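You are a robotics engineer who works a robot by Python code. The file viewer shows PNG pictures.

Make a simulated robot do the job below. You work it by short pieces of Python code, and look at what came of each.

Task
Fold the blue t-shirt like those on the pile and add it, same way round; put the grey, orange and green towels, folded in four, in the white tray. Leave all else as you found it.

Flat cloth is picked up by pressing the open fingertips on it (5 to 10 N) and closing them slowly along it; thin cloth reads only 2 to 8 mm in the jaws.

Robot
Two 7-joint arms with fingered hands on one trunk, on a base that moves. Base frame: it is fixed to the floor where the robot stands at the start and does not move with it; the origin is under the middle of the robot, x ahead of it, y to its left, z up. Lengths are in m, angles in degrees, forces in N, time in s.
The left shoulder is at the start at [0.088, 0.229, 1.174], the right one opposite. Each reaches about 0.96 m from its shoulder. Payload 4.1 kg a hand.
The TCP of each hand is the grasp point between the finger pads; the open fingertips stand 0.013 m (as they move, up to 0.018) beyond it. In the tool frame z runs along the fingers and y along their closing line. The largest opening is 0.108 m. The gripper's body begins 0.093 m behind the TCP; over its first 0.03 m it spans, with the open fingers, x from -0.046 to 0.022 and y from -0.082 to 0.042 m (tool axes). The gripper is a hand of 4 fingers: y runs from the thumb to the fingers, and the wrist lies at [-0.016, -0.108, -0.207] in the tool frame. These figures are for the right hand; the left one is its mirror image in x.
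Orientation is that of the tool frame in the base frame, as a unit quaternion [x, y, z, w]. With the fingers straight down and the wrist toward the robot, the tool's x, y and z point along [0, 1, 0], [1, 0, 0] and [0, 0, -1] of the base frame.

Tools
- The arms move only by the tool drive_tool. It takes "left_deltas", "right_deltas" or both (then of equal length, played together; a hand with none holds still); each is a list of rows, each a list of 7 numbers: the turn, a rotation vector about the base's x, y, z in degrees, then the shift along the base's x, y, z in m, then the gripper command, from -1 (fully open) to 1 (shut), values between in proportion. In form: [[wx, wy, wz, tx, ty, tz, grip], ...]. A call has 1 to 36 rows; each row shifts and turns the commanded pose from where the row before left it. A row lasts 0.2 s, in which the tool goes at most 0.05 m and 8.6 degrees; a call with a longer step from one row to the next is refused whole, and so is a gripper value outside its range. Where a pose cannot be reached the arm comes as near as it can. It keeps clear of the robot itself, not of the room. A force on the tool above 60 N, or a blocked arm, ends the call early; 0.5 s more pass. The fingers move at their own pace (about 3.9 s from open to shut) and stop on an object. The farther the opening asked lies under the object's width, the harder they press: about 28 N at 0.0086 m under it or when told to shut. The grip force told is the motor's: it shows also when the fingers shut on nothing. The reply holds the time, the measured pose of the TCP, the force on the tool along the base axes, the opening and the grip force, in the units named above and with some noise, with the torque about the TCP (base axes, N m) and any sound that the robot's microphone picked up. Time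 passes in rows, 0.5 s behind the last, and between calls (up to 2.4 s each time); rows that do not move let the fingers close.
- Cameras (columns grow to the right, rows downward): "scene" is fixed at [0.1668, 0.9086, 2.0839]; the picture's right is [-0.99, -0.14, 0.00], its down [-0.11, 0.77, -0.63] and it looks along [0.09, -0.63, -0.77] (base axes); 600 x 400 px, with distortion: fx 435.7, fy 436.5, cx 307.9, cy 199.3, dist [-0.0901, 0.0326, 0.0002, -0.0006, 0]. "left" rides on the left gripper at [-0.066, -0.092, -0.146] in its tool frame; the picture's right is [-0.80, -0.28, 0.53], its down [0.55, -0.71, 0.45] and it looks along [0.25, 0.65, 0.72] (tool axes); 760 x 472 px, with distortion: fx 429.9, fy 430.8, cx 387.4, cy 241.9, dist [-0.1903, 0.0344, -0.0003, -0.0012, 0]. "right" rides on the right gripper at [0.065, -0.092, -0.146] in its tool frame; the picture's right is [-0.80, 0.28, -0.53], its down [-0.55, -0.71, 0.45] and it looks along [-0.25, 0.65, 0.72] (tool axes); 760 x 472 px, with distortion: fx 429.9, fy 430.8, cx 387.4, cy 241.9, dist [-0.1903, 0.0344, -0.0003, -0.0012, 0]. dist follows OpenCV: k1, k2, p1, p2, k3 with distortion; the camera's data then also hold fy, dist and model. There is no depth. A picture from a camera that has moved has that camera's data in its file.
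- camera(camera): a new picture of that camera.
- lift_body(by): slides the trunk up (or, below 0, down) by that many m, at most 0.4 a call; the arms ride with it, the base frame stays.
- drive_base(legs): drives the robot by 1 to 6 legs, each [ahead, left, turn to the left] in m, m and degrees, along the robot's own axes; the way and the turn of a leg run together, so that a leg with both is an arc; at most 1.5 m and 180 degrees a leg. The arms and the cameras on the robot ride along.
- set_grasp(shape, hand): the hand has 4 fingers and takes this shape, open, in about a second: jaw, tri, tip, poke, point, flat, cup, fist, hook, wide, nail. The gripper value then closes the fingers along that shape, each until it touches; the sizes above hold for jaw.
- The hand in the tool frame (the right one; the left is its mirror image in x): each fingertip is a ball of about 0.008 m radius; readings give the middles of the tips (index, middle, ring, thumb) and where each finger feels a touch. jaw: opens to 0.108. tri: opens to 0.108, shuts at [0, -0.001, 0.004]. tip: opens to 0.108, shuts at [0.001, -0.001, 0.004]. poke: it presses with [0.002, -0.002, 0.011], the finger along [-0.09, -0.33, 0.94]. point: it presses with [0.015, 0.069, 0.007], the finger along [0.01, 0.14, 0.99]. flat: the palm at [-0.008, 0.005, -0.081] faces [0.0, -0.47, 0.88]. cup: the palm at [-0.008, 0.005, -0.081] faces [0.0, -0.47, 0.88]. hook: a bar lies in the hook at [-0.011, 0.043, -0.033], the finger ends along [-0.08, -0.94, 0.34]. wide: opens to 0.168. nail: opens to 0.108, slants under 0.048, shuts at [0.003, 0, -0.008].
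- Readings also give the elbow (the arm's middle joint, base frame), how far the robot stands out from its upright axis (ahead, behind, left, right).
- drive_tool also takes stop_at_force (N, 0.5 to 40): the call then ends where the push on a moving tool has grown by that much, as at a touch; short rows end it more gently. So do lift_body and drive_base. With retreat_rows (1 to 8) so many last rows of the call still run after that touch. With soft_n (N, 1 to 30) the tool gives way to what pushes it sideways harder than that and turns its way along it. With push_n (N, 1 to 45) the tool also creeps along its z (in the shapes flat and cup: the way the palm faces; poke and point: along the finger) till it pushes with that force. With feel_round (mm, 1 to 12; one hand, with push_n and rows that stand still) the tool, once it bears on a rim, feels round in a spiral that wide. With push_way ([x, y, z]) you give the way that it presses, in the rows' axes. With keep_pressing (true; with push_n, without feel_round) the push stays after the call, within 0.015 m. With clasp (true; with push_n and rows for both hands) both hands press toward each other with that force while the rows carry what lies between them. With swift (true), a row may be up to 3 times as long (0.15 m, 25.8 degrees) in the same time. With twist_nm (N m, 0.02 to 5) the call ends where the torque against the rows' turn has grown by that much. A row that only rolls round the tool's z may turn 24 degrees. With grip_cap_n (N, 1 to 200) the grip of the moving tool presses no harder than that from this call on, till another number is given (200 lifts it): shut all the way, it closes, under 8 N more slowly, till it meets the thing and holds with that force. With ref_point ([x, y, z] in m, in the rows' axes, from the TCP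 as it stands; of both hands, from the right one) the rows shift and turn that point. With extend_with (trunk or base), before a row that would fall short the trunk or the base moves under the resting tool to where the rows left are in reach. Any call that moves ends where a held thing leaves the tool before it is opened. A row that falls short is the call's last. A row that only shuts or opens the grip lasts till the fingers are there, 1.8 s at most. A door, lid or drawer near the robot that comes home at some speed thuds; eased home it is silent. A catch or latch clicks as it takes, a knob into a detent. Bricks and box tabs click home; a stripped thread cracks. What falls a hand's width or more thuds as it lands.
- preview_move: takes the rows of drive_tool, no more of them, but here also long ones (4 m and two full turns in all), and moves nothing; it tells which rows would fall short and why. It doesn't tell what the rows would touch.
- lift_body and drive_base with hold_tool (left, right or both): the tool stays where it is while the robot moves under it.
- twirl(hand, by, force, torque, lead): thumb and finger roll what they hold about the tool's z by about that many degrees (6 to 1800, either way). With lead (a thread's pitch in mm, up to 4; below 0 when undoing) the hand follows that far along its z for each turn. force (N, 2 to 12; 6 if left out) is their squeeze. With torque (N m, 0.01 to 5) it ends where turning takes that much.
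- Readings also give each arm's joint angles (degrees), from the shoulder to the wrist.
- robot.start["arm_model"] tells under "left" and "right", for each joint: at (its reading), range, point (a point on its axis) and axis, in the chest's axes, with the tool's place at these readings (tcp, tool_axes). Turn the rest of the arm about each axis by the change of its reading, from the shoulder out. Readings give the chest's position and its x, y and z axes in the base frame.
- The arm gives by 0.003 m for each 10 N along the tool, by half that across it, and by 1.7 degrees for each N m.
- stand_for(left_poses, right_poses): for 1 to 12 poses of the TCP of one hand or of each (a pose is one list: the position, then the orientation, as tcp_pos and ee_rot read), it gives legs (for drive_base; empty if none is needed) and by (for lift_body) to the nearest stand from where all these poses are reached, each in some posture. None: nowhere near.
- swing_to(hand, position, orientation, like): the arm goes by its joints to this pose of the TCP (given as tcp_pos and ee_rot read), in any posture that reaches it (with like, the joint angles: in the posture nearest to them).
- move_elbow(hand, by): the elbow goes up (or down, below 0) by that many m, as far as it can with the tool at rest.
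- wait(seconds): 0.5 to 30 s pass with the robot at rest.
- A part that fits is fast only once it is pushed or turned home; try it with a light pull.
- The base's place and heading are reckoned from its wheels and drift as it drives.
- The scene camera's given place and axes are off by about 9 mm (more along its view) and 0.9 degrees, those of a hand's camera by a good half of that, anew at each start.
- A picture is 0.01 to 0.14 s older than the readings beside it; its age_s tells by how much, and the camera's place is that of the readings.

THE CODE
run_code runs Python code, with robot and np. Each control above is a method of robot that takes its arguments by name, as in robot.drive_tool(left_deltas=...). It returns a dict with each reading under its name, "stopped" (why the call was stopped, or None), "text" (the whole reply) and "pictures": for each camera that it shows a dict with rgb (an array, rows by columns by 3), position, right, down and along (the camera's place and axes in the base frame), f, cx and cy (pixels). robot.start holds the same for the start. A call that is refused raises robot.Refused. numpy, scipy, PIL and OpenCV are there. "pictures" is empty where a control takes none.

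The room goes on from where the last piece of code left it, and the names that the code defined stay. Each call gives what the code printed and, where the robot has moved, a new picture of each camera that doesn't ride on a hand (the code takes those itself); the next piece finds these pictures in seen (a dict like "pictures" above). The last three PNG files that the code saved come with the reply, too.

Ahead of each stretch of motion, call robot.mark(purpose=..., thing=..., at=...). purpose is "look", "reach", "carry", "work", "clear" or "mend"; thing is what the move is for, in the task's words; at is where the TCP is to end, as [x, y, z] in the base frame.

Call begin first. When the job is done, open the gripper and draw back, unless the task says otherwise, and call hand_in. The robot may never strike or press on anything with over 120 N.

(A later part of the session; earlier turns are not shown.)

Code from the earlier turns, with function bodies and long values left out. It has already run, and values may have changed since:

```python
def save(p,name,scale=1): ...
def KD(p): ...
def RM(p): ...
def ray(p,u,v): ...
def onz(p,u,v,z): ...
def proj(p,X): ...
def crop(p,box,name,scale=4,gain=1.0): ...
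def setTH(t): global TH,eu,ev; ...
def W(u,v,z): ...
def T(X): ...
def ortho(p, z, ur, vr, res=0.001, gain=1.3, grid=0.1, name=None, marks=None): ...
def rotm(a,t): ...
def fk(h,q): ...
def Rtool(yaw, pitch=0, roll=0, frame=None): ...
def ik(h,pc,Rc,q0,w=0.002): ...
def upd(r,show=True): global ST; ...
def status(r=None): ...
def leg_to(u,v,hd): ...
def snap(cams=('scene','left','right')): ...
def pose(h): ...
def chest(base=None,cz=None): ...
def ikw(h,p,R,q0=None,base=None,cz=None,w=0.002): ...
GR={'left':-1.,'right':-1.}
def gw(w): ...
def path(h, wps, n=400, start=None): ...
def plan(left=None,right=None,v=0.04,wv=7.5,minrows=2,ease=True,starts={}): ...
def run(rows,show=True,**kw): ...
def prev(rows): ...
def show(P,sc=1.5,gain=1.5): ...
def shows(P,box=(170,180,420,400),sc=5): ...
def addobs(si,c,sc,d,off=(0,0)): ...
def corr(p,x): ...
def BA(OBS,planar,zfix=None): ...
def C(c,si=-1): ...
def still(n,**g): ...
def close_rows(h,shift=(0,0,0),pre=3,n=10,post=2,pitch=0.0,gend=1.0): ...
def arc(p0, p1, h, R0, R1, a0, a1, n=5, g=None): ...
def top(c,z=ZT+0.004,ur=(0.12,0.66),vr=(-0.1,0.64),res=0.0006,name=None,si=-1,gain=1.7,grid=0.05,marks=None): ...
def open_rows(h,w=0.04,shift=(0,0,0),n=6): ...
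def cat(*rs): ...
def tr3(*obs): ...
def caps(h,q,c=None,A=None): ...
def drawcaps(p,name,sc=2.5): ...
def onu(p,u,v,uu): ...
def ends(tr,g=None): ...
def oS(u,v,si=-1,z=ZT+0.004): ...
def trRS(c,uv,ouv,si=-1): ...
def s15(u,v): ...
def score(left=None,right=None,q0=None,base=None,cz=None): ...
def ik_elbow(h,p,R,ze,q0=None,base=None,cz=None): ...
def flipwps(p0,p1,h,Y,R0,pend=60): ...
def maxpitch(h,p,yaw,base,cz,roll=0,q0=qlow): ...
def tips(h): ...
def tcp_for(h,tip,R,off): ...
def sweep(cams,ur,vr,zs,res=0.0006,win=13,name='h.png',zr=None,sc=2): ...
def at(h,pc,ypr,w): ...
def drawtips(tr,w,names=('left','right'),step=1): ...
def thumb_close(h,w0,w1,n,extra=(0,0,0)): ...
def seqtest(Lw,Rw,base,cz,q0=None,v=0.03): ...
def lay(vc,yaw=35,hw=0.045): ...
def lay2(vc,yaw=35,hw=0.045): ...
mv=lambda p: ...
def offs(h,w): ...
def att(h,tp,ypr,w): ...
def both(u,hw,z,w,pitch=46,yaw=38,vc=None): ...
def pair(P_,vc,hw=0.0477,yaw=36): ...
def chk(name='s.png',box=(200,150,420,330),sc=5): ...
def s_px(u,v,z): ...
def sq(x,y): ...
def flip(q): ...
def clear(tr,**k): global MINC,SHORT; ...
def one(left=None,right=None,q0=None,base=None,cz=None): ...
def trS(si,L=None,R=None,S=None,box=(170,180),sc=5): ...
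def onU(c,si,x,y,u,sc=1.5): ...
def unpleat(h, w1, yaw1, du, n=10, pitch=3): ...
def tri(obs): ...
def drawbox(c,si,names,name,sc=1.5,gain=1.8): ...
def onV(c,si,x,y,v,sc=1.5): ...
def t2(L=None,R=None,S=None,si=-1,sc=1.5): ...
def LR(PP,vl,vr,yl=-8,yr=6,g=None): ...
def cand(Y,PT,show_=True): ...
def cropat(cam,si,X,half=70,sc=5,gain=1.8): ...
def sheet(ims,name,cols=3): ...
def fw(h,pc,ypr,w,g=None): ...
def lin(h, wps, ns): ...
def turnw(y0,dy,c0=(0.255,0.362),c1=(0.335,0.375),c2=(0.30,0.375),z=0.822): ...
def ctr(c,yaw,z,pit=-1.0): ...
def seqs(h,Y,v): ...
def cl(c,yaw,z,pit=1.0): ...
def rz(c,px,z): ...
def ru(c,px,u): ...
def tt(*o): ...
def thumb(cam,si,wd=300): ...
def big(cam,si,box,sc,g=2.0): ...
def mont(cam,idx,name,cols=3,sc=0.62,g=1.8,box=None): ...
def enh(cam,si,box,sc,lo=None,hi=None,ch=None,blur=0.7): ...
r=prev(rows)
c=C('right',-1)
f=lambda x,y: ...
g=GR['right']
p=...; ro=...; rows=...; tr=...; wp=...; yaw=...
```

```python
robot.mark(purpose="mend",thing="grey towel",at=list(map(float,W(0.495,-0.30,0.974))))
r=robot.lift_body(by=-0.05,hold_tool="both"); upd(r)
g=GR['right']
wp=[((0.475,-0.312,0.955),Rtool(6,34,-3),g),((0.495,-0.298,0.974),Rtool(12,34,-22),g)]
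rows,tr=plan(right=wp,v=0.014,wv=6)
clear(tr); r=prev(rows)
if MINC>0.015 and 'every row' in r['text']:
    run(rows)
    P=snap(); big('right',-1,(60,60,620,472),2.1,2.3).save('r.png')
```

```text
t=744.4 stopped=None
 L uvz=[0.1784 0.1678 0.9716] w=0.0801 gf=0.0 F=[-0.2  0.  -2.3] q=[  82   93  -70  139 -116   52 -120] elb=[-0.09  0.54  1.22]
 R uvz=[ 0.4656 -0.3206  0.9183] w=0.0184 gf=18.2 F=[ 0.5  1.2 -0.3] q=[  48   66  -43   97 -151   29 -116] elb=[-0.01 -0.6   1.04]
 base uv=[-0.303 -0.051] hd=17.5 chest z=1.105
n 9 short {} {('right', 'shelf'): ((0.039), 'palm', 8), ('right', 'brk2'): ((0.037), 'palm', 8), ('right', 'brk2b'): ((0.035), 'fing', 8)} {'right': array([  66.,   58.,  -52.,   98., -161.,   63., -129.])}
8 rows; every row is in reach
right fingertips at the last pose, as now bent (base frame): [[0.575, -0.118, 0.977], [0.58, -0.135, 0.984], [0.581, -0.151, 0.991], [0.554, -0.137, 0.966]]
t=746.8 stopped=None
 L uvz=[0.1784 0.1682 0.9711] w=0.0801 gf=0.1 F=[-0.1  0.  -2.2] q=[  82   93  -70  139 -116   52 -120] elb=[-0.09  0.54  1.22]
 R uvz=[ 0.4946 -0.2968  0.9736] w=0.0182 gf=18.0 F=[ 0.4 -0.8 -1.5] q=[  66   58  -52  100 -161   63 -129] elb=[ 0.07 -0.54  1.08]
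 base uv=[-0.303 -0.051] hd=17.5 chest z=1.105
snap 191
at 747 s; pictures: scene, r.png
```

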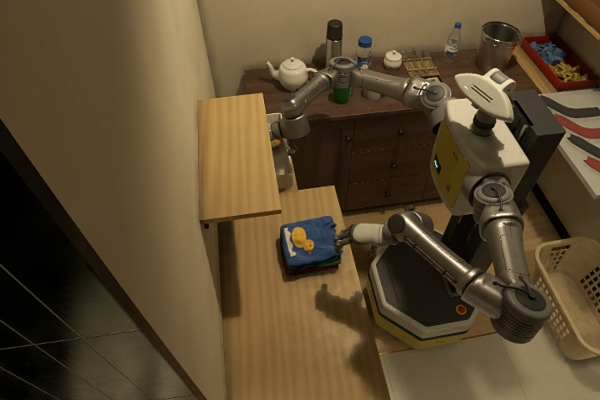

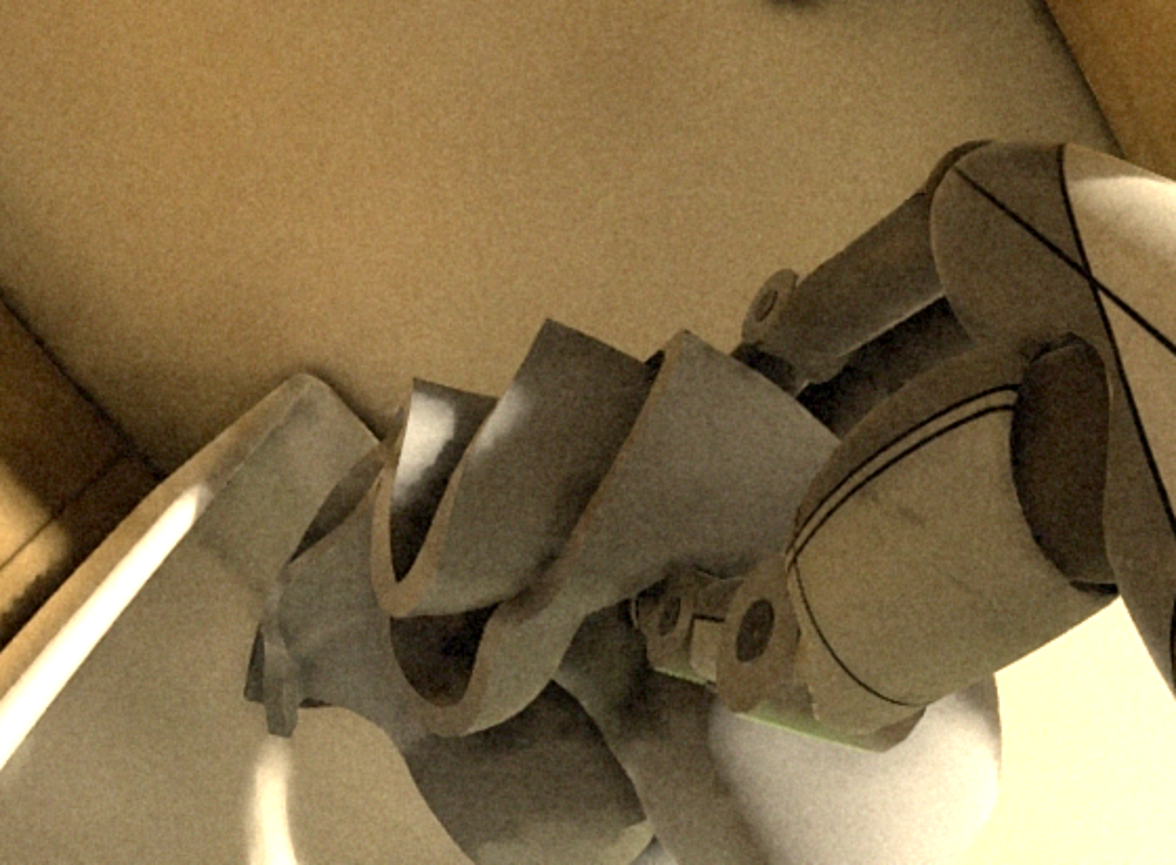

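```python
c=C('right',-1)
cp=T(np.array(c['position'])); print(np.round(cp,3))
f=lambda x,y:(60+x/2.1,60+y/2.1)
for nm,px in [('L4 tip',f(280,735)),('L3 tip',f(250,698)),('edge bend',f(275,600)),('edge2',f(300,560)),('edge3',f(372,490)),('arch',f(350,710)),('hem r',f(470,860)),('r2',f(650,835))]:
    print(nm,[tuple(float(x) for x in np.round(rz(c,px,z),3)) for z in (0.83,0.85,0.87,0.90,0.93)])
big('right',-1,(130,220,400,472),4.6,3.4).save('a.png')
```

```text
[ 0.334 -0.212  1.014]
L4 tip [(0.54, -0.297, 0.83), (0.518, -0.288, 0.85), (0.495, -0.279, 0.87), (0.462, -0.265, 0.9), (0.428, -0.251, 0.93)]
L3 tip [(0.543, -0.284, 0.83), (0.52, -0.276, 0.85), (0.498, -0.268, 0.87), (0.463, -0.256, 0.9), (0.429, -0.245, 0.93)]
edge bend [(0.585, -0.275, 0.83), (0.558, -0.268, 0.85), (0.53, -0.262, 0.87), (0.489, -0.251, 0.9), (0.448, -0.241, 0.93)]
edge2 [(0.612, -0.276, 0.83), (0.581, -0.269, 0.85), (0.551, -0.262, 0.87), (0.506, -0.251, 0.9), (0.461, -0.241, 0.93)]
edge3 [(0.688, -0.287, 0.83), (0.649, -0.279, 0.85), (0.611, -0.271, 0.87), (0.553, -0.258, 0.9), (0.495, -0.246, 0.93)]
arch [(0.571, -0.316, 0.83), (0.545, -0.305, 0.85), (0.519, -0.294, 0.87), (0.481, -0.277, 0.9), (0.442, -0.26, 0.93)]
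hem r [(0.554, -0.379, 0.83), (0.53, -0.361, 0.85), (0.506, -0.342, 0.87), (0.47, -0.315, 0.9), (0.434, -0.288, 0.93)]
r2 [(0.647, -0.488, 0.83), (0.613, -0.458, 0.85), (0.579, -0.428, 0.87), (0.528, -0.383, 0.9), (0.477, -0.338, 0.93)]
at 747 s; pictures: a.png
```

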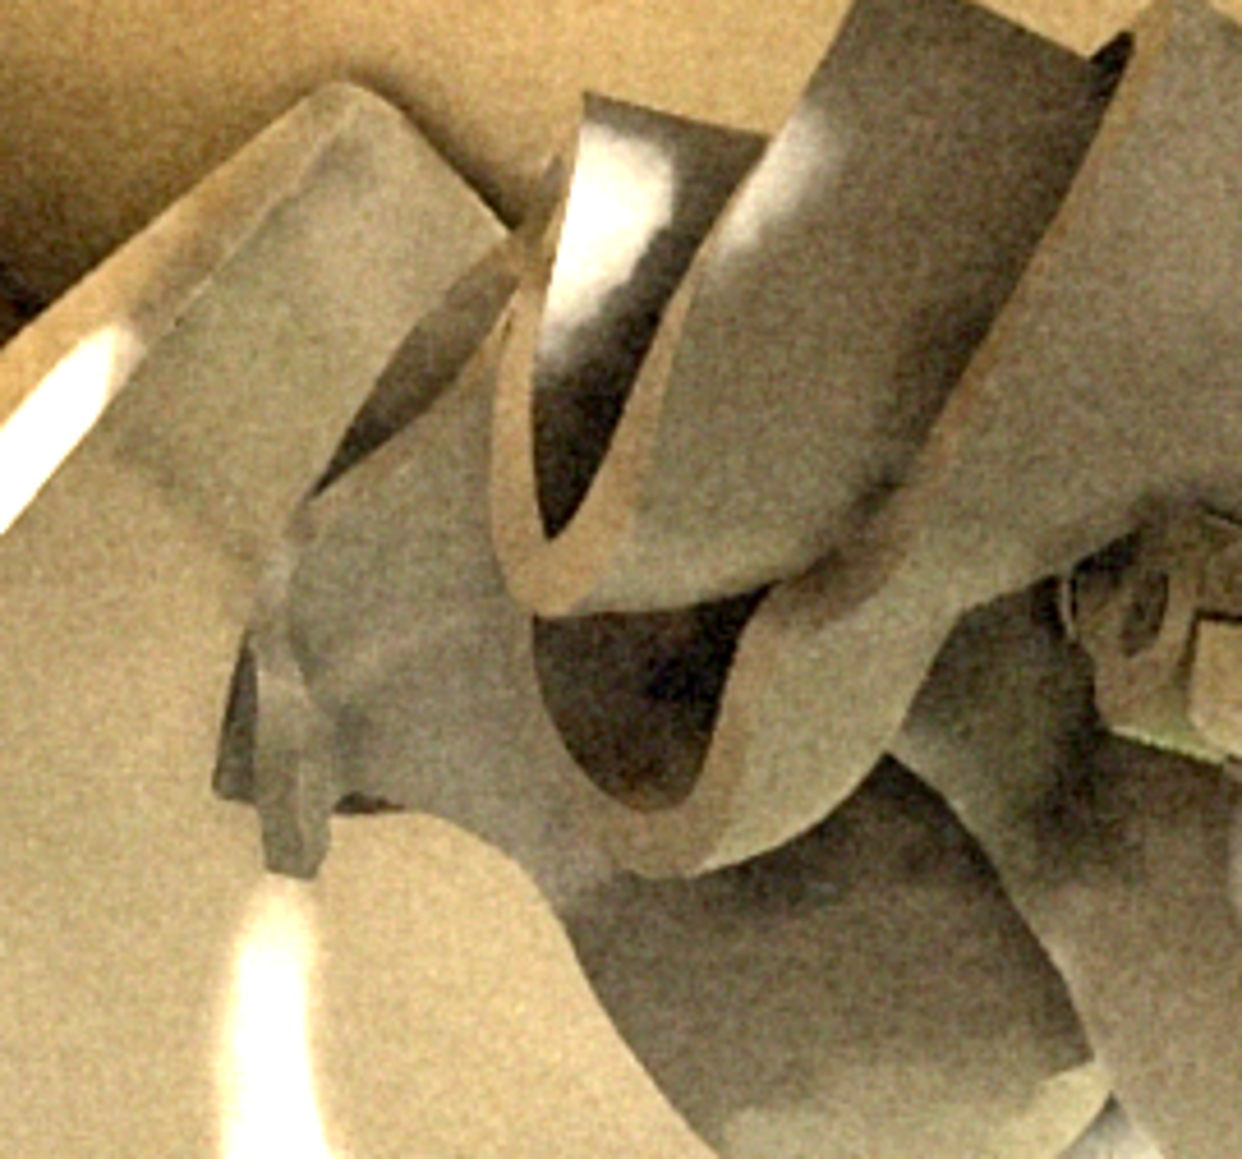

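```python
def tcp_from_cam(i,h='right'):
    c=C(h,i)
    Rc=np.array([c['right'],c['down'],c['along']]).T
    if h=='right':
        Tc=np.array([[-0.80,0.28,-0.53],[-0.55,-0.71,0.45],[-0.25,0.65,0.72]]).T; pc=np.array([0.065,-0.092,-0.146])
    else:
        Tc=np.array([[-0.80,-0.28,0.53],[0.55,-0.71,0.45],[0.25,0.65,0.72]]).T; pc=np.array([-0.066,-0.092,-0.146])
    R=Rc@np.linalg.inv(Tc); p=np.array(c['position'])-R@pc
    o=np.array(W(0,0,0))
    z=T(o+R[:,2]); y=T(o+R[:,1]); x=T(o+R[:,0])
    return np.round(T(p),4),np.round(x,2),np.round(y,2),np.round(z,2)
for i in [128,129,130,131,132,133,134,170,171,172,173,174,175]:
    print(i,*tcp_from_cam(i))
for i in [168,169,170,173]:
    print('L',i,*tcp_from_cam(i,'left'))
o=np.array(W(0,0,0)); R=Rtool(33,39,0); print([np.round(T(o+R[:,k]),2) for k in range(3)])
mont('right',[170,171,172,173],'a.png',cols=2,sc=1.3,g=2.2,box=(120,120,620,472))
```

```text
128 [0.1219 0.2833 0.8127] [-0.52  0.85 -0.01] [0.69 0.42 0.59] [ 0.51  0.31 -0.8 ]
129 [0.1602 0.3022 0.8068] [-0.54  0.84 -0.01] [0.68 0.44 0.58] [ 0.49  0.31 -0.81]
130 [0.1236 0.2818 0.8055] [-0.53  0.84 -0.01] [0.68 0.43 0.58] [ 0.49  0.31 -0.81]
131 [0.144  0.2956 0.8265] [-0.53  0.84 -0.01] [0.68 0.43 0.58] [ 0.49  0.31 -0.81]
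132 [0.2466 0.3355 1.0292] [-0.38  0.92 -0.01] [0.87 0.36 0.33] [ 0.3   0.12 -0.94]
133 [0.2466 0.3355 1.0291] [-0.38  0.92 -0.01] [0.87 0.36 0.33] [ 0.3   0.12 -0.94]
134 [ 0.2763 -0.2617  1.121 ] [-0.18  0.98  0.  ] [0.93 0.16 0.33] [ 0.33  0.06 -0.94]
170 [0.1695 0.3028 0.8204] [-0.55  0.83 -0.01] [0.65 0.43 0.62] [ 0.52  0.34 -0.78]
171 [0.1529 0.3088 0.8143] [-0.55  0.83 -0.  ] [0.65 0.43 0.63] [ 0.52  0.34 -0.78]
172 [0.145  0.3154 0.8309] [-0.55  0.83 -0.01] [0.66 0.43 0.62] [ 0.52  0.34 -0.79]
173 [0.1976 0.2815 1.1286] [-0.18  0.98 -0.  ] [0.89 0.16 0.43] [ 0.42  0.08 -0.9 ]
174 [ 0.2763 -0.14    1.1279] [-0.18  0.98 -0.  ] [0.89 0.16 0.43] [ 0.42  0.08 -0.9 ]
175 [ 0.4878 -0.47    1.0678] [-0.1   0.99 -0.01] [0.89 0.08 0.44] [ 0.44  0.04 -0.89]
L 168 [0.3469 0.3606 0.847 ] [-0.85  0.52  0.  ] [0.52 0.85 0.02] [ 0.01  0.02 -1.  ]
L 169 [0.24   0.3136 0.8375] [0.54 0.84 0.  ] [ 0.84 -0.53  0.01] [ 0.01 -0.01 -1.  ]
L 170 [0.098  0.588  1.0253] [ 0.34  0.94 -0.01] [ 0.92 -0.33  0.21] [ 0.19 -0.09 -0.98]
L 173 [0.098  0.5883 1.0252] [ 0.34  0.94 -0.01] [ 0.92 -0.33  0.21] [ 0.19 -0.09 -0.98]
[array([-0.54,  0.84,  0.  ]), array([0.65, 0.42, 0.63]), array([ 0.53,  0.34, -0.78])]
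at 747 s; pictures: a.png
```

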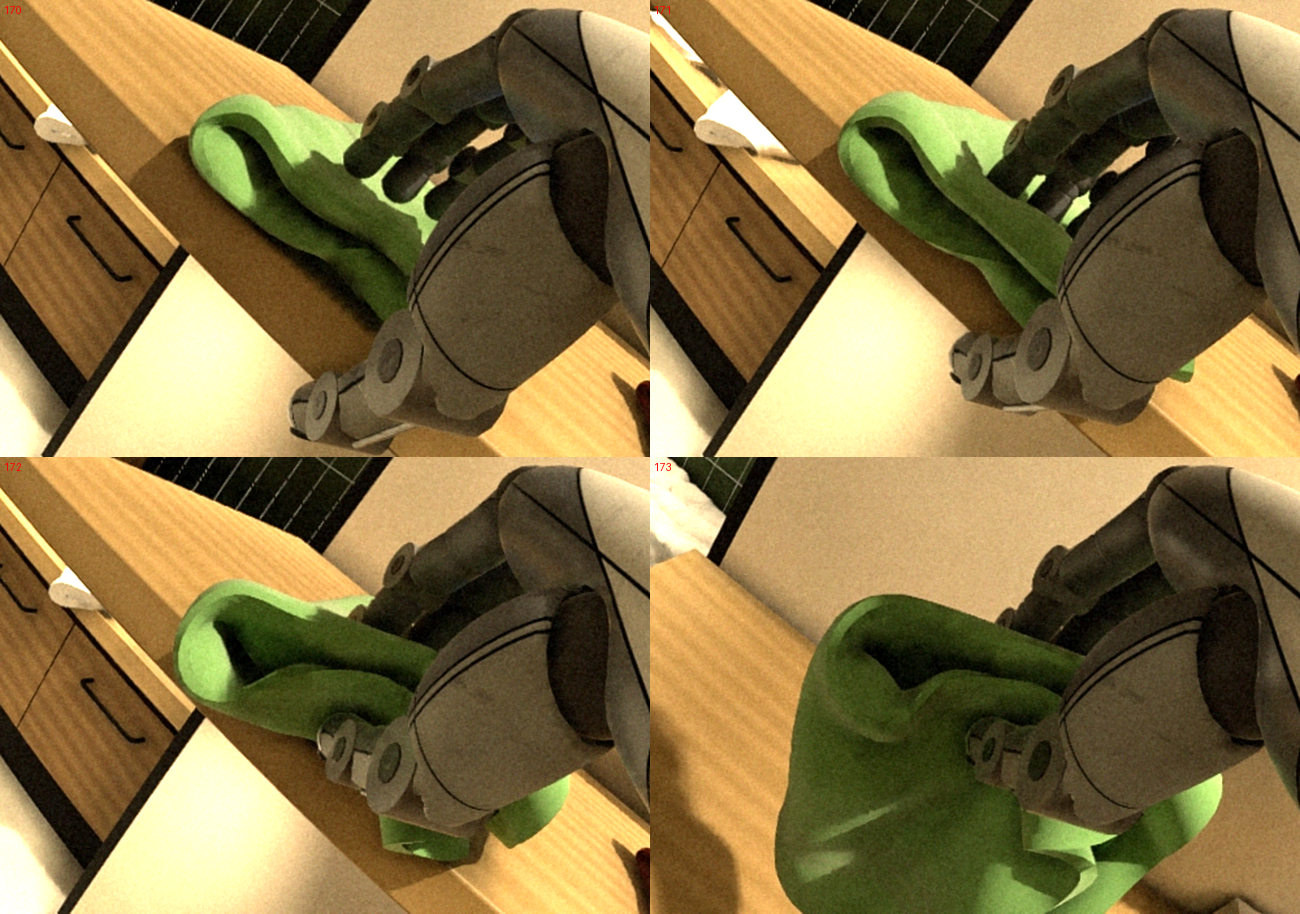

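```python
g=GR['right']
base=(-0.386,0.372,17.6)
d=np.array([np.cos(np.radians(33)),np.sin(np.radians(33))])
def L(s,z,c=(0.162,0.30)): return (c[0]+s*d[0],c[1]+s*d[1],z)
st={'right':(np.array(W(0.19,0.12,1.07)),Rtool(10,22,0))}
for cz in [1.0,1.05,1.105,1.16,1.21]:
    wp=[(L(0.25,0.975),Rtool(33,35,0),g),(L(0.16,0.90),Rtool(33,35,0),g),(L(0.09,0.84),Rtool(33,3,0),g),(L(0.0,0.84),Rtool(33,39,0),g),(L(-0.02,0.812),Rtool(33,39,0),g),((0.2,0.29,1.06),Rtool(15,22,0),g)]
    try:
        rows,tr=plan(right=wp,v=0.025,starts=st)
        print(cz,end=' '); clear(tr,base=base,cz=cz,q0={'right':np.array([60,70,-50,125,-150,55,-120.])})
    except Exception as e:
        import traceback; traceback.print_exc(); break
print(pose('right'))
```

```text
Traceback (most recent call last):
  File "code364", line 9, in <module>
    rows,tr=plan(right=wp,v=0.025,starts=st)
            ~~~~^^^^^^^^^^^^^^^^^^^^^^^^^^^^
  File "code8", line 28, in plan
    D={h:path(h,w,start=starts.get(h)) for h,w in(('left',left),('right',right)) if w}
         ~~~~^^^^^^^^^^^^^^^^^^^^^^^^^
  File "code8", line 20, in path
    p0,R0=start[:2] if start else pose(h);g0=start[2] if start else GR[h]
                                             ~~~~~^^^
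IndexError: tuple index out of range
(array([ 0.5612, -0.1333,  0.9736]), array([[-0.2761,  0.7208,  0.6358],
       [ 0.9094,  0.41  , -0.0699],
       [-0.311 ,  0.5589, -0.7687]]))
at 747 s; pictures: none, as the robot has not moved
```

```python
st={'right':(np.array(W(0.19,0.12,1.07)),Rtool(10,22,0),g)}
for cz in [1.0,1.05,1.105,1.16,1.21]:
    wp=[(L(0.25,0.975),Rtool(33,35,0),g),(L(0.16,0.90),Rtool(33,35,0),g),(L(0.09,0.84),Rtool(33,3,0),g),(L(0.0,0.84),Rtool(33,39,0),g),(L(-0.02,0.812),Rtool(33,39,0),g),((0.2,0.29,1.06),Rtool(15,22,0),g)]
    try:
        rows,tr=plan(right=wp,v=0.025,starts=st)
        print(cz,end=' '); clear(tr,base=base,cz=cz,q0={'right':np.array([60,70,-50,125,-150,55,-120.])})
    except Exception as e:
        import traceback; traceback.print_exc(); break
wp=[((0.41,-0.31,0.985),Rtool(8,30,-8),g),((0.32,-0.31,1.03),Rtool(8,25,0),g),((0.265,-0.30,1.075),Rtool(10,22,0),g)]
rows,tr=plan(right=wp,v=0.025)
clear(tr); r=prev(rows)
```

```text
1.0 n 44 short {'right': ((0.012), (3.9), 34)} {('right', 'table'): ((0.047), 'palm', 32)} {'right': array([  64.,   66.,   -7.,  125., -120.,  108., -129.])}
1.05 n 44 short {'right': ((0.01), (3.2), 35)} {('right', 'table'): ((0.042), 'elbow', 17), ('right', 'pile'): ((0.026), 'fore1', 18)} {'right': array([  56.,   64.,   -5.,  130., -124.,  107., -129.])}
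1.105 n 44 short {'right': ((0.007), (2.0), 36)} {('right', 'table'): ((0.053), 'palm', 32), ('right', 'pile'): ((0.045), 'fore1', 18)} {'right': array([  47.,   61.,   -3.,  135., -130.,  105., -130.])}
1.16 n 44 short {'right': ((0.002), (0.6), 38)} {('right', 'table'): ((0.053), 'palm', 32)} {'right': array([  37.,   57.,   -2.,  138., -138.,  102., -132.])}
1.21 n 44 short {} {('right', 'table'): ((0.053), 'palm', 32)} {'right': array([  26.,   36.,    9.,  140., -152.,  105., -153.])}
n 13 short {} {('right', 'shelf'): ((0.031), 'palm', 4), ('right', 'brk2'): ((0.037), 'palm', 0), ('right', 'brk2b'): ((0.035), 'fing', 0)} {'right': array([  66.,   88.,  -39.,  126., -114.,   63., -127.])}
12 rows; every row is in reach
right fingertips at the last pose, as now bent (base frame): [[0.355, -0.19, 1.077], [0.364, -0.207, 1.078], [0.37, -0.223, 1.081], [0.334, -0.21, 1.07]]
at 748 s; pictures: scene
```

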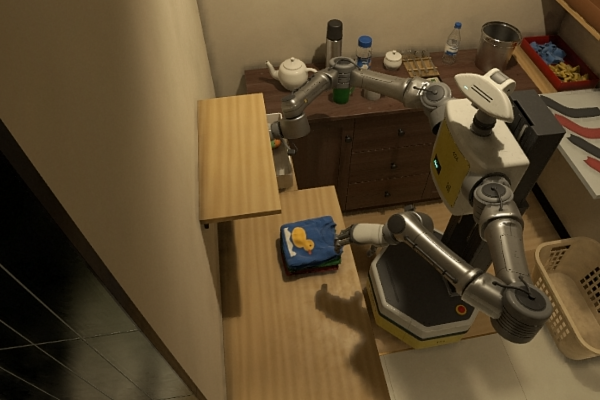

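```python
g=GR['right']
robot.mark(purpose="mend",thing="grey towel",at=list(map(float,W(0.205,0.12,1.12))))
wp=[((0.41,-0.31,0.985),Rtool(8,30,-8),g),((0.285,-0.305,1.018),Rtool(12,25,0),g)]
rows,tr=plan(right=wp,v=0.03)
clear(tr); r=prev(rows)
if MINC>0.015 and 'every row' in r['text']:
    run(rows,show=False)
    r=robot.lift_body(by=0.105); upd(r)
    lg=leg_to(-0.386,0.372,17.6); print(lg)
    r=robot.drive_base(legs=[lg] if not isinstance(lg[0],(list,tuple)) else lg); upd(r)
    P=snap(); show(P)
```

```text
n 10 short {} {('right', 'shelf'): ((0.032), 'palm', 4), ('right', 'brk2'): ((0.037), 'palm', 0), ('right', 'brk2b'): ((0.035), 'fing', 0)} {'right': array([  58.,   87.,  -42.,  126., -125.,   54., -123.])}
9 rows; every row is in reach
right fingertips at the last pose, as now bent (base frame): [[0.375, -0.188, 1.021], [0.385, -0.205, 1.022], [0.391, -0.221, 1.025], [0.356, -0.209, 1.012]]
t=752.1 stopped=None
 L uvz=[0.179  0.1679 1.0752] w=0.0801 gf=0.0 F=[-1.2 -0.2 -0.7] q=[  82   93  -71  139 -116   51 -120] elb=[-0.09  0.54  1.33]
 R uvz=[ 0.2863 -0.3061  1.122 ] w=0.0175 gf=18.4 F=[0.7 1.1 0. ] q=[  58   87  -41  127 -125   54 -123] elb=[-0.08 -0.64  1.27]
 base uv=[-0.303 -0.051] hd=17.5 chest z=1.211
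[-0.08317892721922023, 0.4225203625485888, 0.10000000000000142]
t=755.4 stopped=None
 L uvz=[0.0913 0.5922 1.0761] w=0.0801 gf=0.1 F=[-0.9 -1.3 -0.8] q=[  82   93  -71  139 -116   51 -120] elb=[-0.18  0.96  1.33]
 R uvz=[0.2035 0.1202 1.1229] w=0.0175 gf=18.2 F=[ 1.2 -0.8  0.4] q=[  58   87  -41  127 -125   54 -124] elb=[-0.16 -0.22  1.27]
 base uv=[-0.389  0.37 ] hd=18.2 chest z=1.211
snap 192
at 756 s; pictures: scene, l.png, r.png
```

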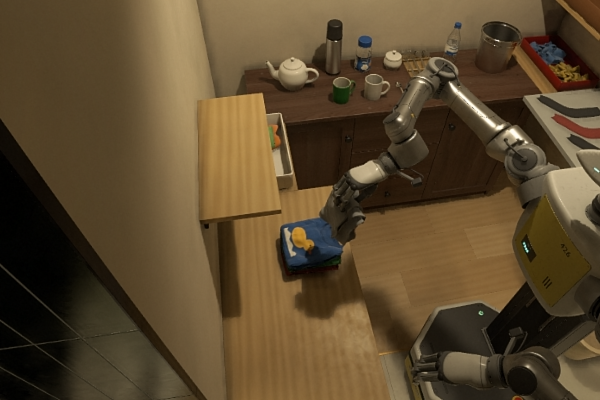

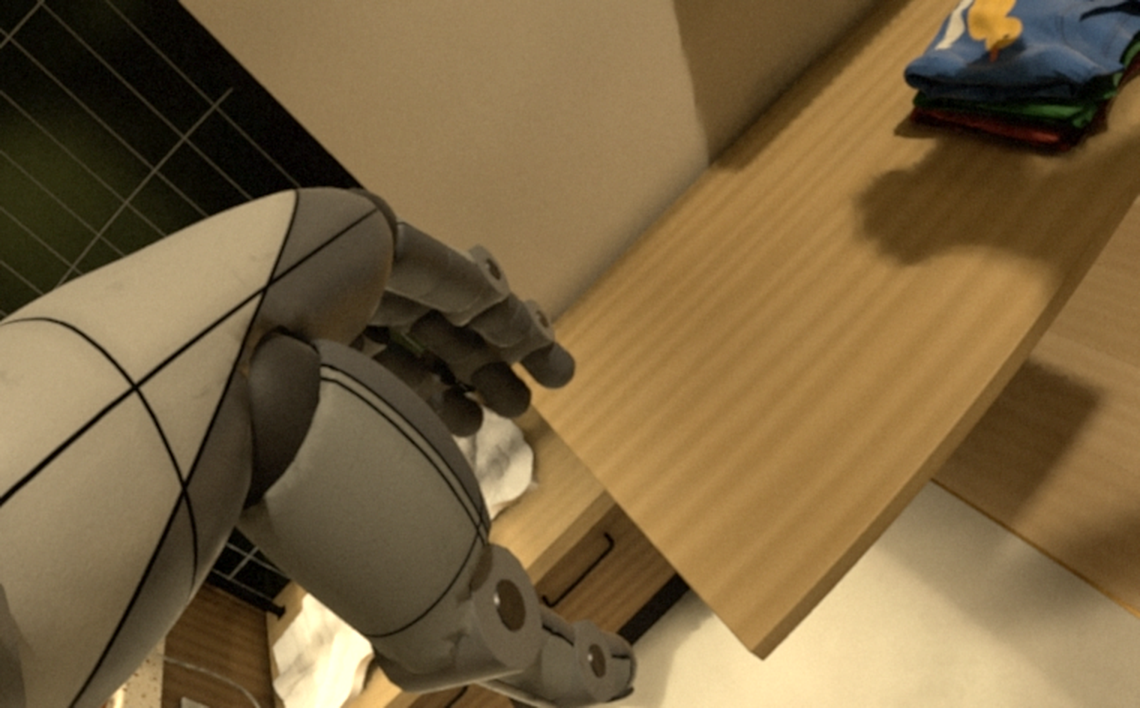

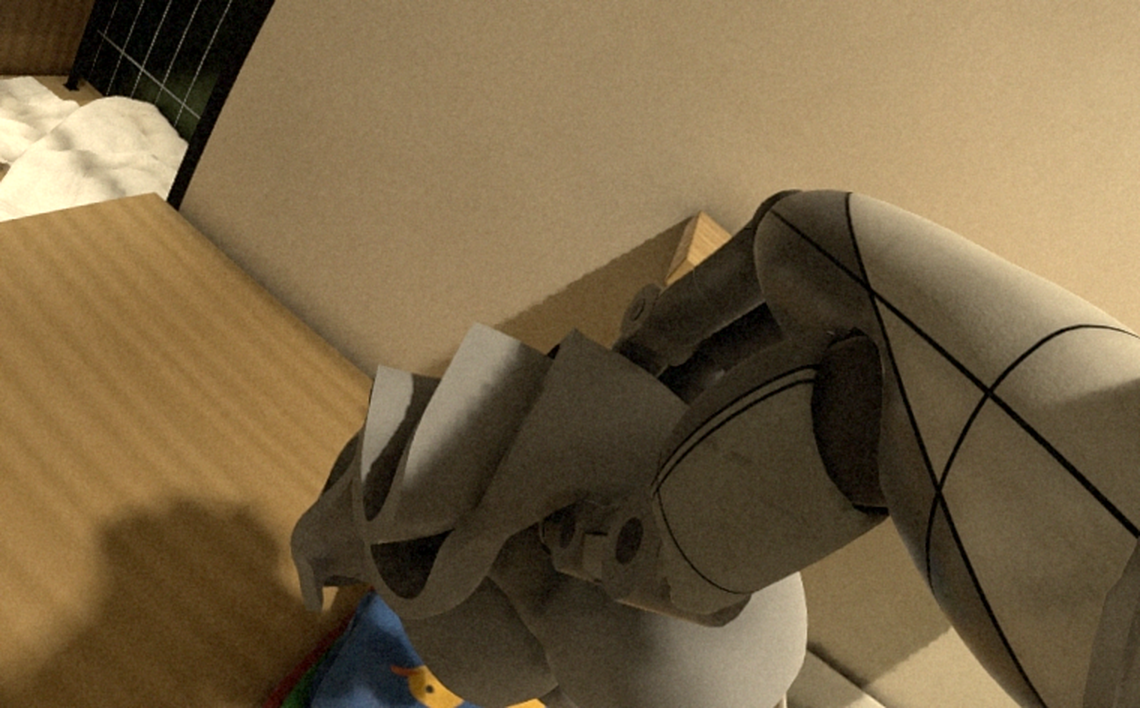

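```python
top('left',z=0.813,ur=(0.10,0.66),vr=(0.05,0.68),res=0.0007,name='a.png',si=-1,gain=1.7,grid=0.05)
g=GR['right']
def L(s,z,c=(0.162,0.30)): return (c[0]+s*d[0],c[1]+s*d[1],z)
wp=[((0.33,0.33,1.04),Rtool(28,42,0),g),(L(0.32,0.955),Rtool(33,55,0),g),(L(0.25,0.905),Rtool(33,55,0),g),(L(0.19,0.872),Rtool(33,42,0),g),(L(0.16,0.852),Rtool(33,20,0),g)]
rows,tr=plan(right=wp,v=0.022,wv=6)
clear(tr); r=prev(rows)
```

```text
n 35 short {} {('right', 'pile'): ((0.047), 'fore', 26)} {'right': array([  38.,   24.,  -34.,   90., -149.,   50., -166.])}
34 rows; every row is in reach
right fingertips at the last pose, as now bent (base frame): [[0.169, 0.477, 0.854], [0.184, 0.467, 0.854], [0.196, 0.454, 0.858], [0.157, 0.451, 0.846]]
at 756 s; pictures: scene, a.png
```

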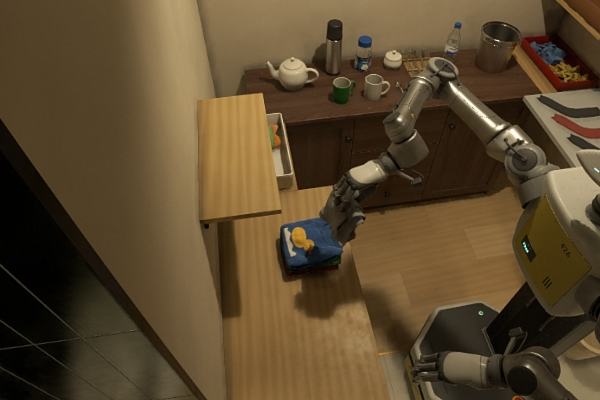

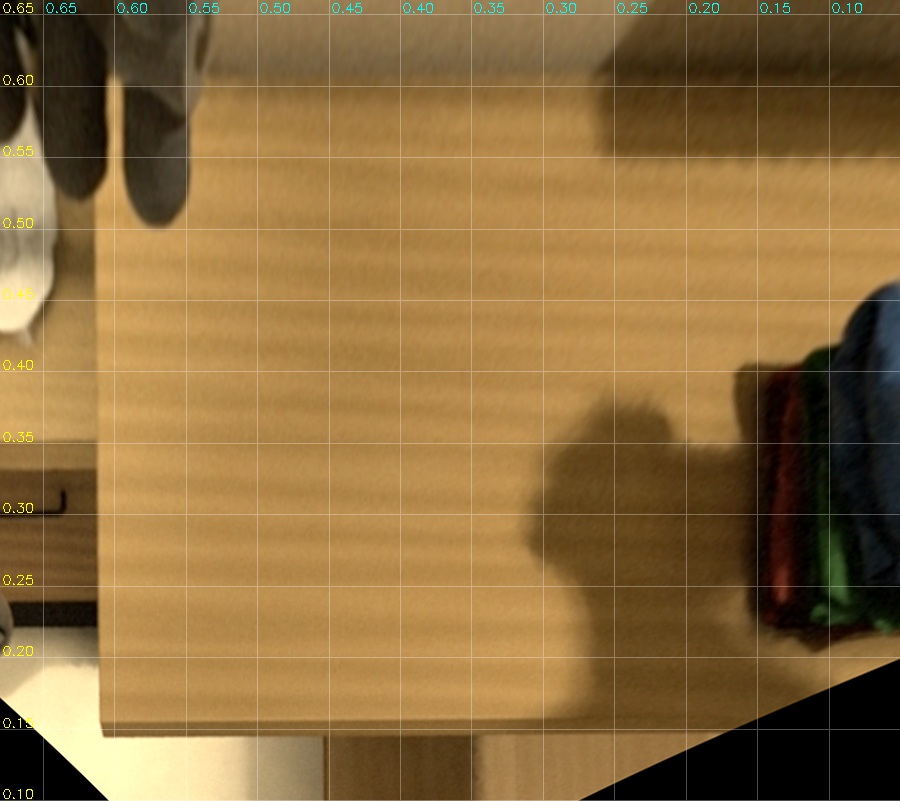

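```python
g=GR['right']
robot.mark(purpose="mend",thing="grey towel",at=list(map(float,W(*L(0.185,0.868)))))
wp=[((0.33,0.33,1.04),Rtool(26,42,0),g),(L(0.32,0.955),Rtool(30,56,0),g),(L(0.25,0.905),Rtool(30,56,0),g),(L(0.185,0.868),Rtool(28,40,0),g)]
rows,tr=plan(right=wp,v=0.024,wv=6)
clear(tr); r=prev(rows)
if MINC>0.02 and 'every row' in r['text']:
    run(rows)
    P=snap(); big('right',-1,(60,60,620,472),2.1,2.3).save('r.png')
    big('left',-1,(380,60,760,400),3,2.0).save('l.png')
```

```text
n 29 short {} {('right', 'pile'): ((0.052), 'fore', 24)} {'right': array([  27.,   15.,  -24.,   92., -163.,   32., -171.])}
28 rows; every row is in reach
right fingertips at the last pose, as now bent (base frame): [[0.185, 0.495, 0.875], [0.199, 0.483, 0.876], [0.209, 0.469, 0.879], [0.174, 0.473, 0.859]]
t=761.7 stopped=None
 L uvz=[0.0913 0.5936 1.0758] w=0.0801 gf=0.1 F=[-0.5 -0.5 -1.7] q=[  82   93  -71  139 -116   52 -120] elb=[-0.18  0.96  1.33]
 R uvz=[0.3162 0.4015 0.8684] w=0.0124 gf=17.6 F=[1.  0.4 2.5] q=[  25   14  -22   93 -164   32 -173] elb=[-0.12  0.07  0.88]
 base uv=[-0.389  0.37 ] hd=18.2 chest z=1.211
snap 193
at 762 s; pictures: scene, r.png, l.png
```

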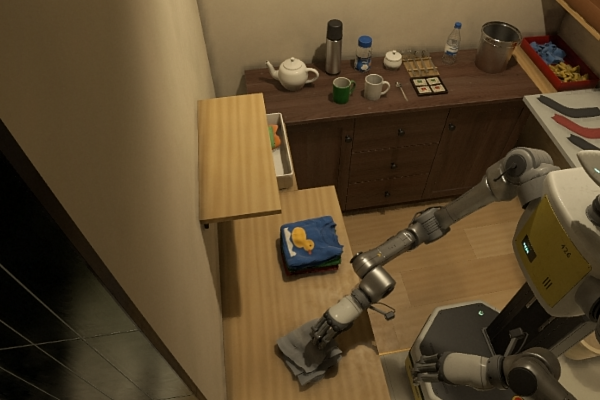

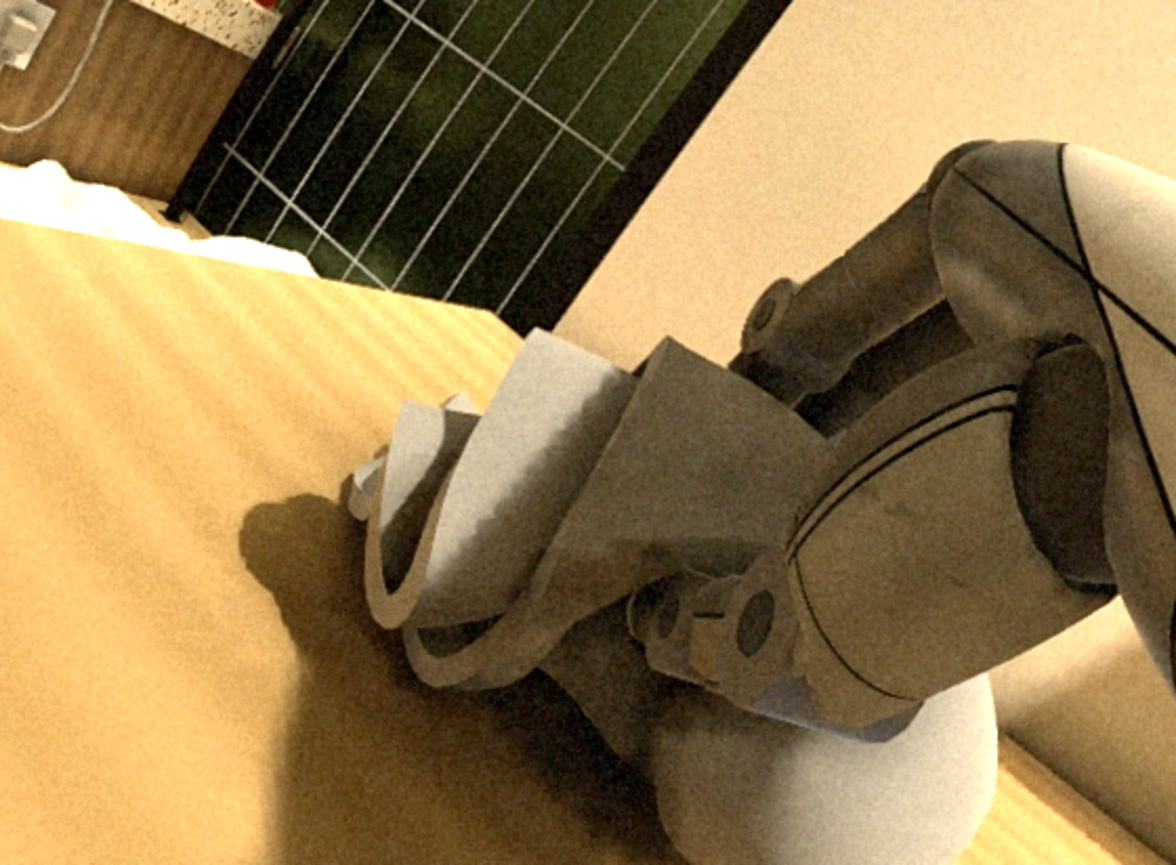

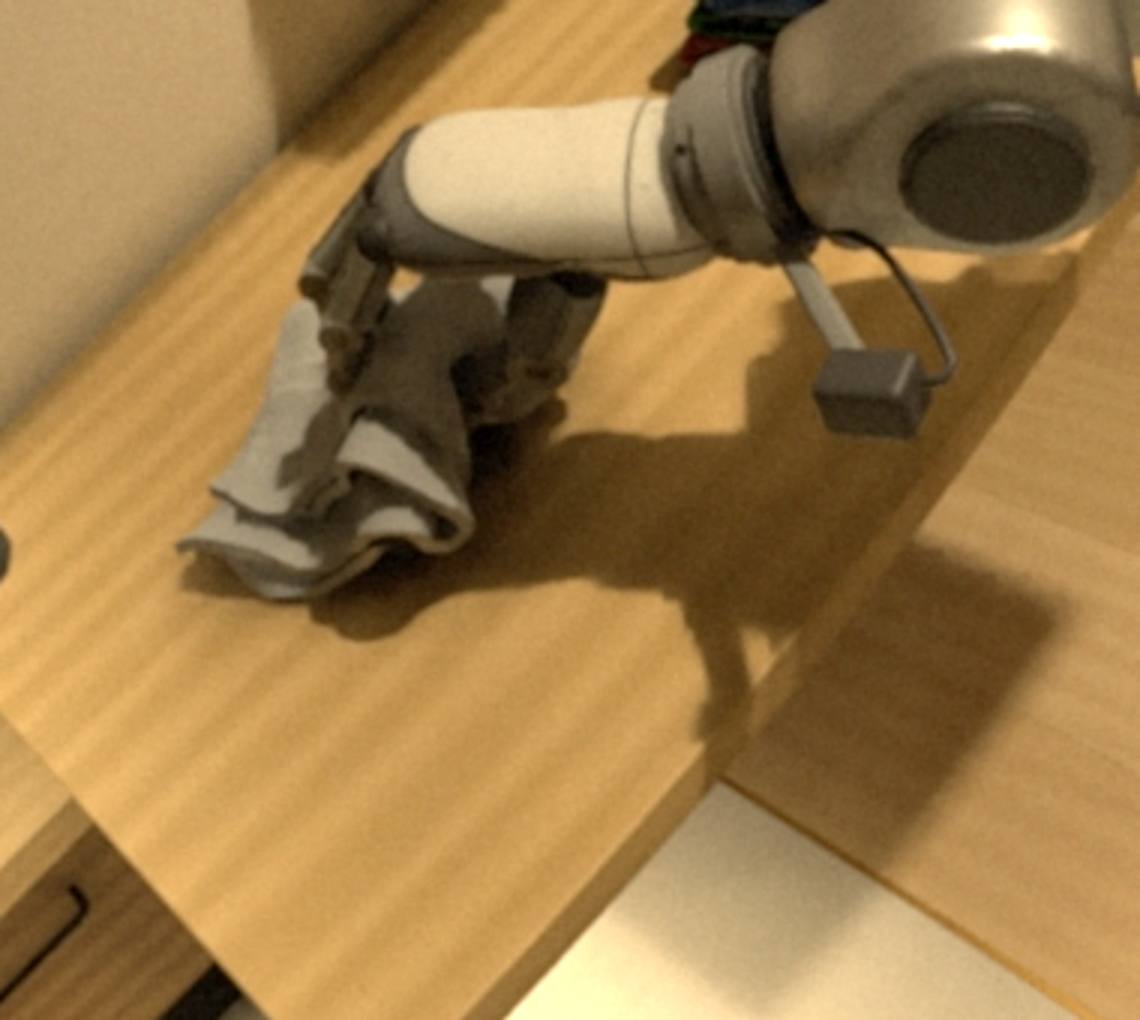

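```python
print(np.round(tips('right'),4))
g=GR['right']
def tw(h,pt,ypr,w,g=None):
    R=Rtool(*ypr); o=np.array(W(0,0,0))
    off=T(o+R@np.array([-0.003 if h=='right' else 0.003,-(w/2+0.008),0.003]))-T(o)
    return (tuple(np.array(pt)-off),R,gw(w) if g is None else g)
w1=tw('right',L(0.158,0.836),(27,27,0),0.013,g)
w2=tw('right',L(0.135,0.834),(27,24,0),0.04)
w3=tw('right',L(0.105,0.834),(27,22,0),0.07)
w4=tw('right',L(0.09,0.885),(27,25,0),0.075)
rows,tr=lin('right',[w1,w2,w3,w4],[4,6,6,3])
clear(tr); r=prev(rows)
if MINC>0.0 and 'every row' in r['text']:
    robot.mark(purpose="mend",thing="grey towel",at=list(map(float,W(*w4[0]))))
    run(rows)
    P=snap(); big('right',-1,(0,60,620,472),1.9,2.3).save('r.png')
    big('left',-1,(380,60,760,400),3,2.0).save('l.png')
```

```text
[[0.3257 0.4162 0.875 ]
 [0.3332 0.3995 0.8757]
 [0.3396 0.3834 0.8794]
 [0.3098 0.3979 0.8591]]
n 20 short {} {} {'right': array([  29.,   18.,  -20.,  105., -159.,   61., -169.])}
19 rows; every row is in reach
right fingertips at the last pose, as now bent (base frame): [[0.153, 0.452, 0.909], [0.166, 0.438, 0.91], [0.177, 0.425, 0.913], [0.14, 0.427, 0.899]]
t=766.0 stopped=None
 L uvz=[0.0911 0.5934 1.0758] w=0.0801 gf=0.1 F=[-1.  -0.4 -2.1] q=[  82   93  -71  139 -116   51 -120] elb=[-0.18  0.96  1.33]
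 R uvz=[0.272  0.3699 0.9064] w=0.0733 gf=0.2 F=[ 0.3  0.2 -0.1] q=[  38   31  -35  106 -158   58 -149] elb=[-0.05 -0.01  0.97]
 base uv=[-0.389  0.37 ] hd=18.2 chest z=1.211
snap 194
at 766 s; pictures: scene, r.png, l.png
```

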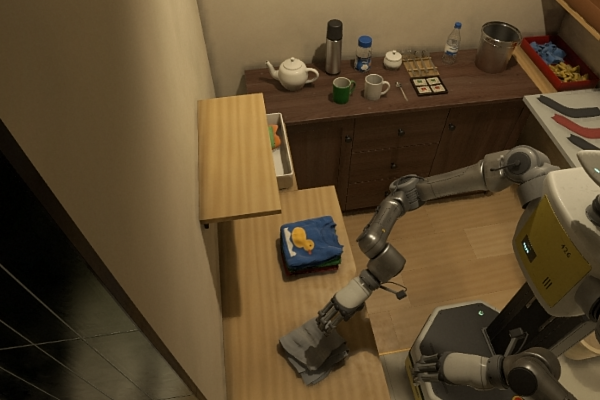

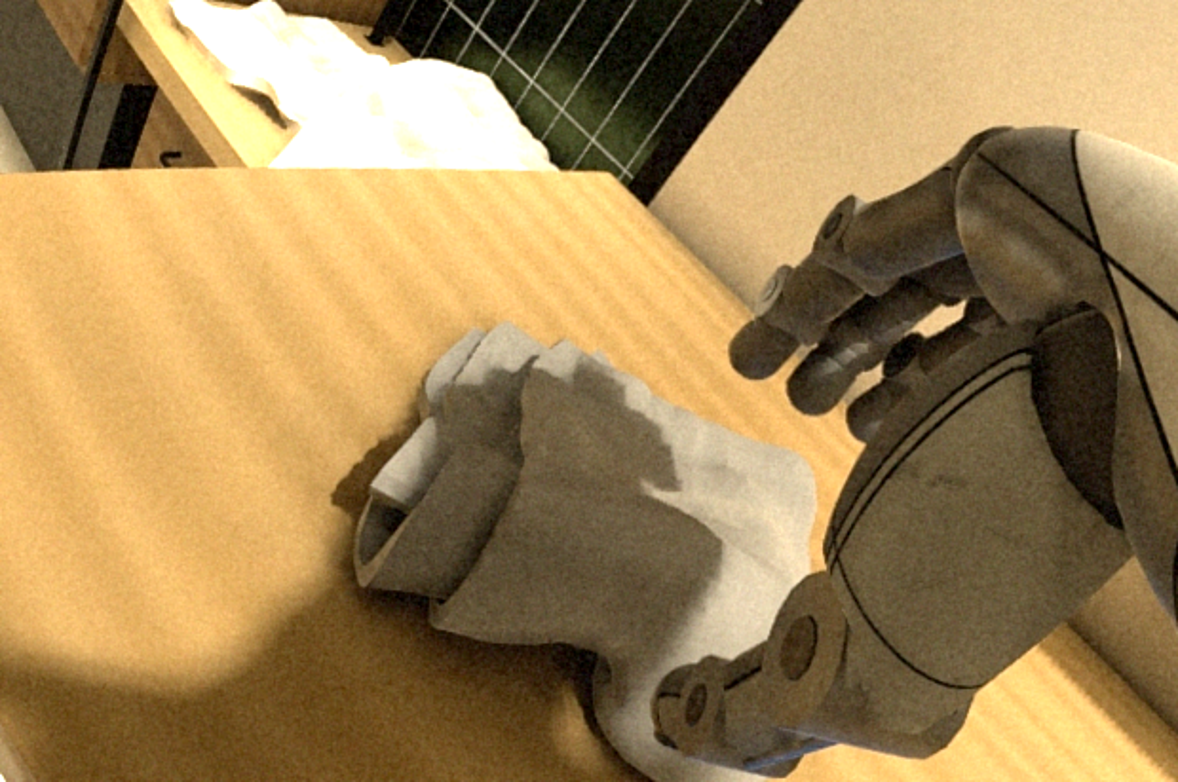

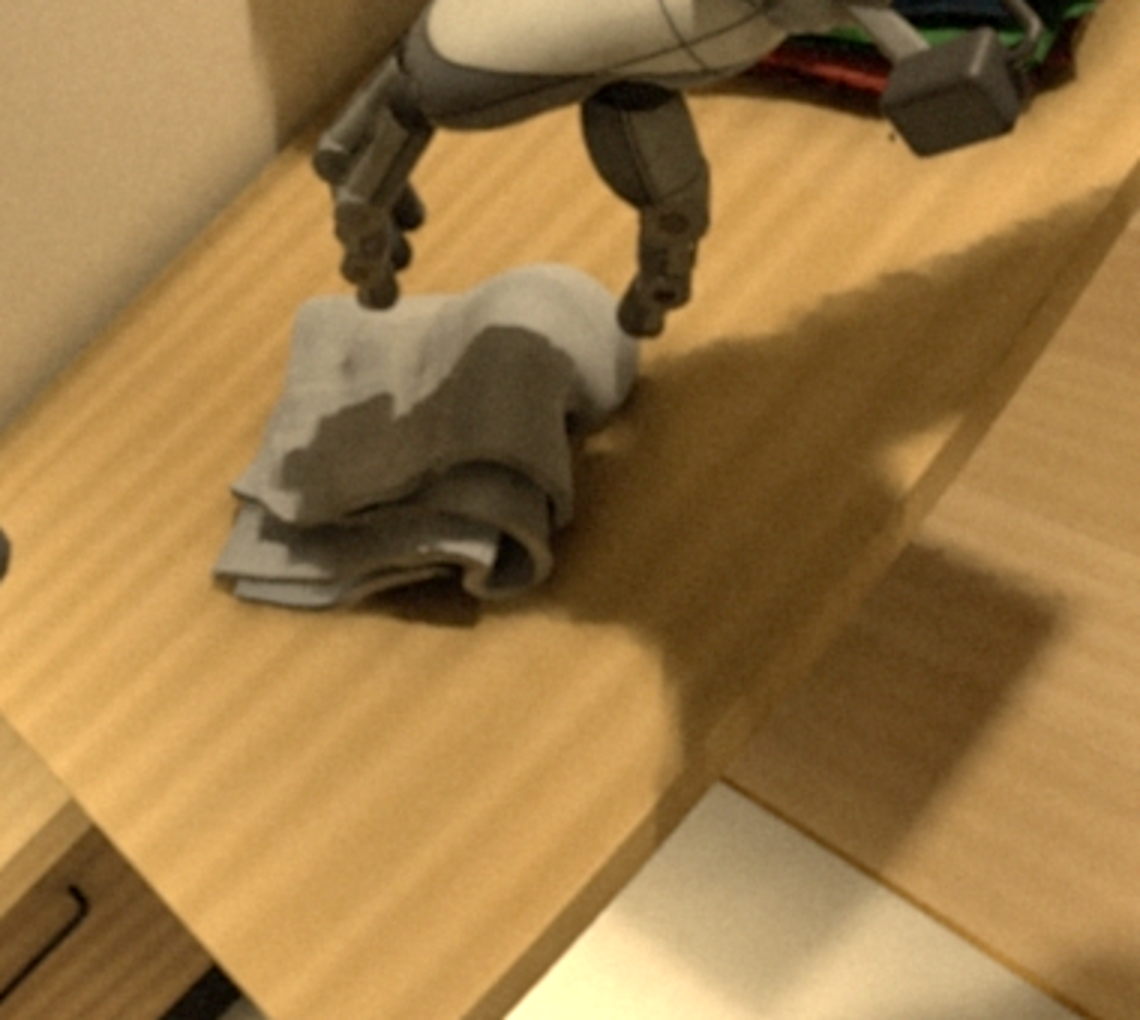

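```python
top('left',z=0.822,ur=(0.14,0.50),vr=(0.22,0.60),res=0.0004,name='a.png',si=-1,gain=2.2,grid=0.05)
top('scene',z=0.825,ur=(0.14,0.50),vr=(0.22,0.60),res=0.0005,name='b.png',si=-1,gain=2.2,grid=0.05)
big('left',-1,(440,130,610,290),6.5,2.6).save('c.png')
cl=C('left',-1); cr=C('right',-1)
fl=lambda x,y:(380+x/3,60+y/3); fr=lambda x,y:(x/1.9,60+y/1.9)
print(t2(L=fl(490,597),R=fr(362,585),sc=1))
print(t2(L=fl(462,562),R=fr(372,488),sc=1))
print(t2(L=fl(560,525),R=fr(432,622),sc=1))
print(t2(L=fl(300,305),R=fr(805,460),sc=1))
```

```text
(array([0.273, 0.436, 0.79 ]), [0.0063, 0.0063])
(array([0.262, 0.444, 0.833]), [0.0047, 0.0047])
(array([0.255, 0.406, 0.819]), [0.0008, 0.0008])
(array([0.443, 0.374, 0.842]), [0.0001, 0.0001])
at 766 s; pictures: a.png, b.png, c.png
```

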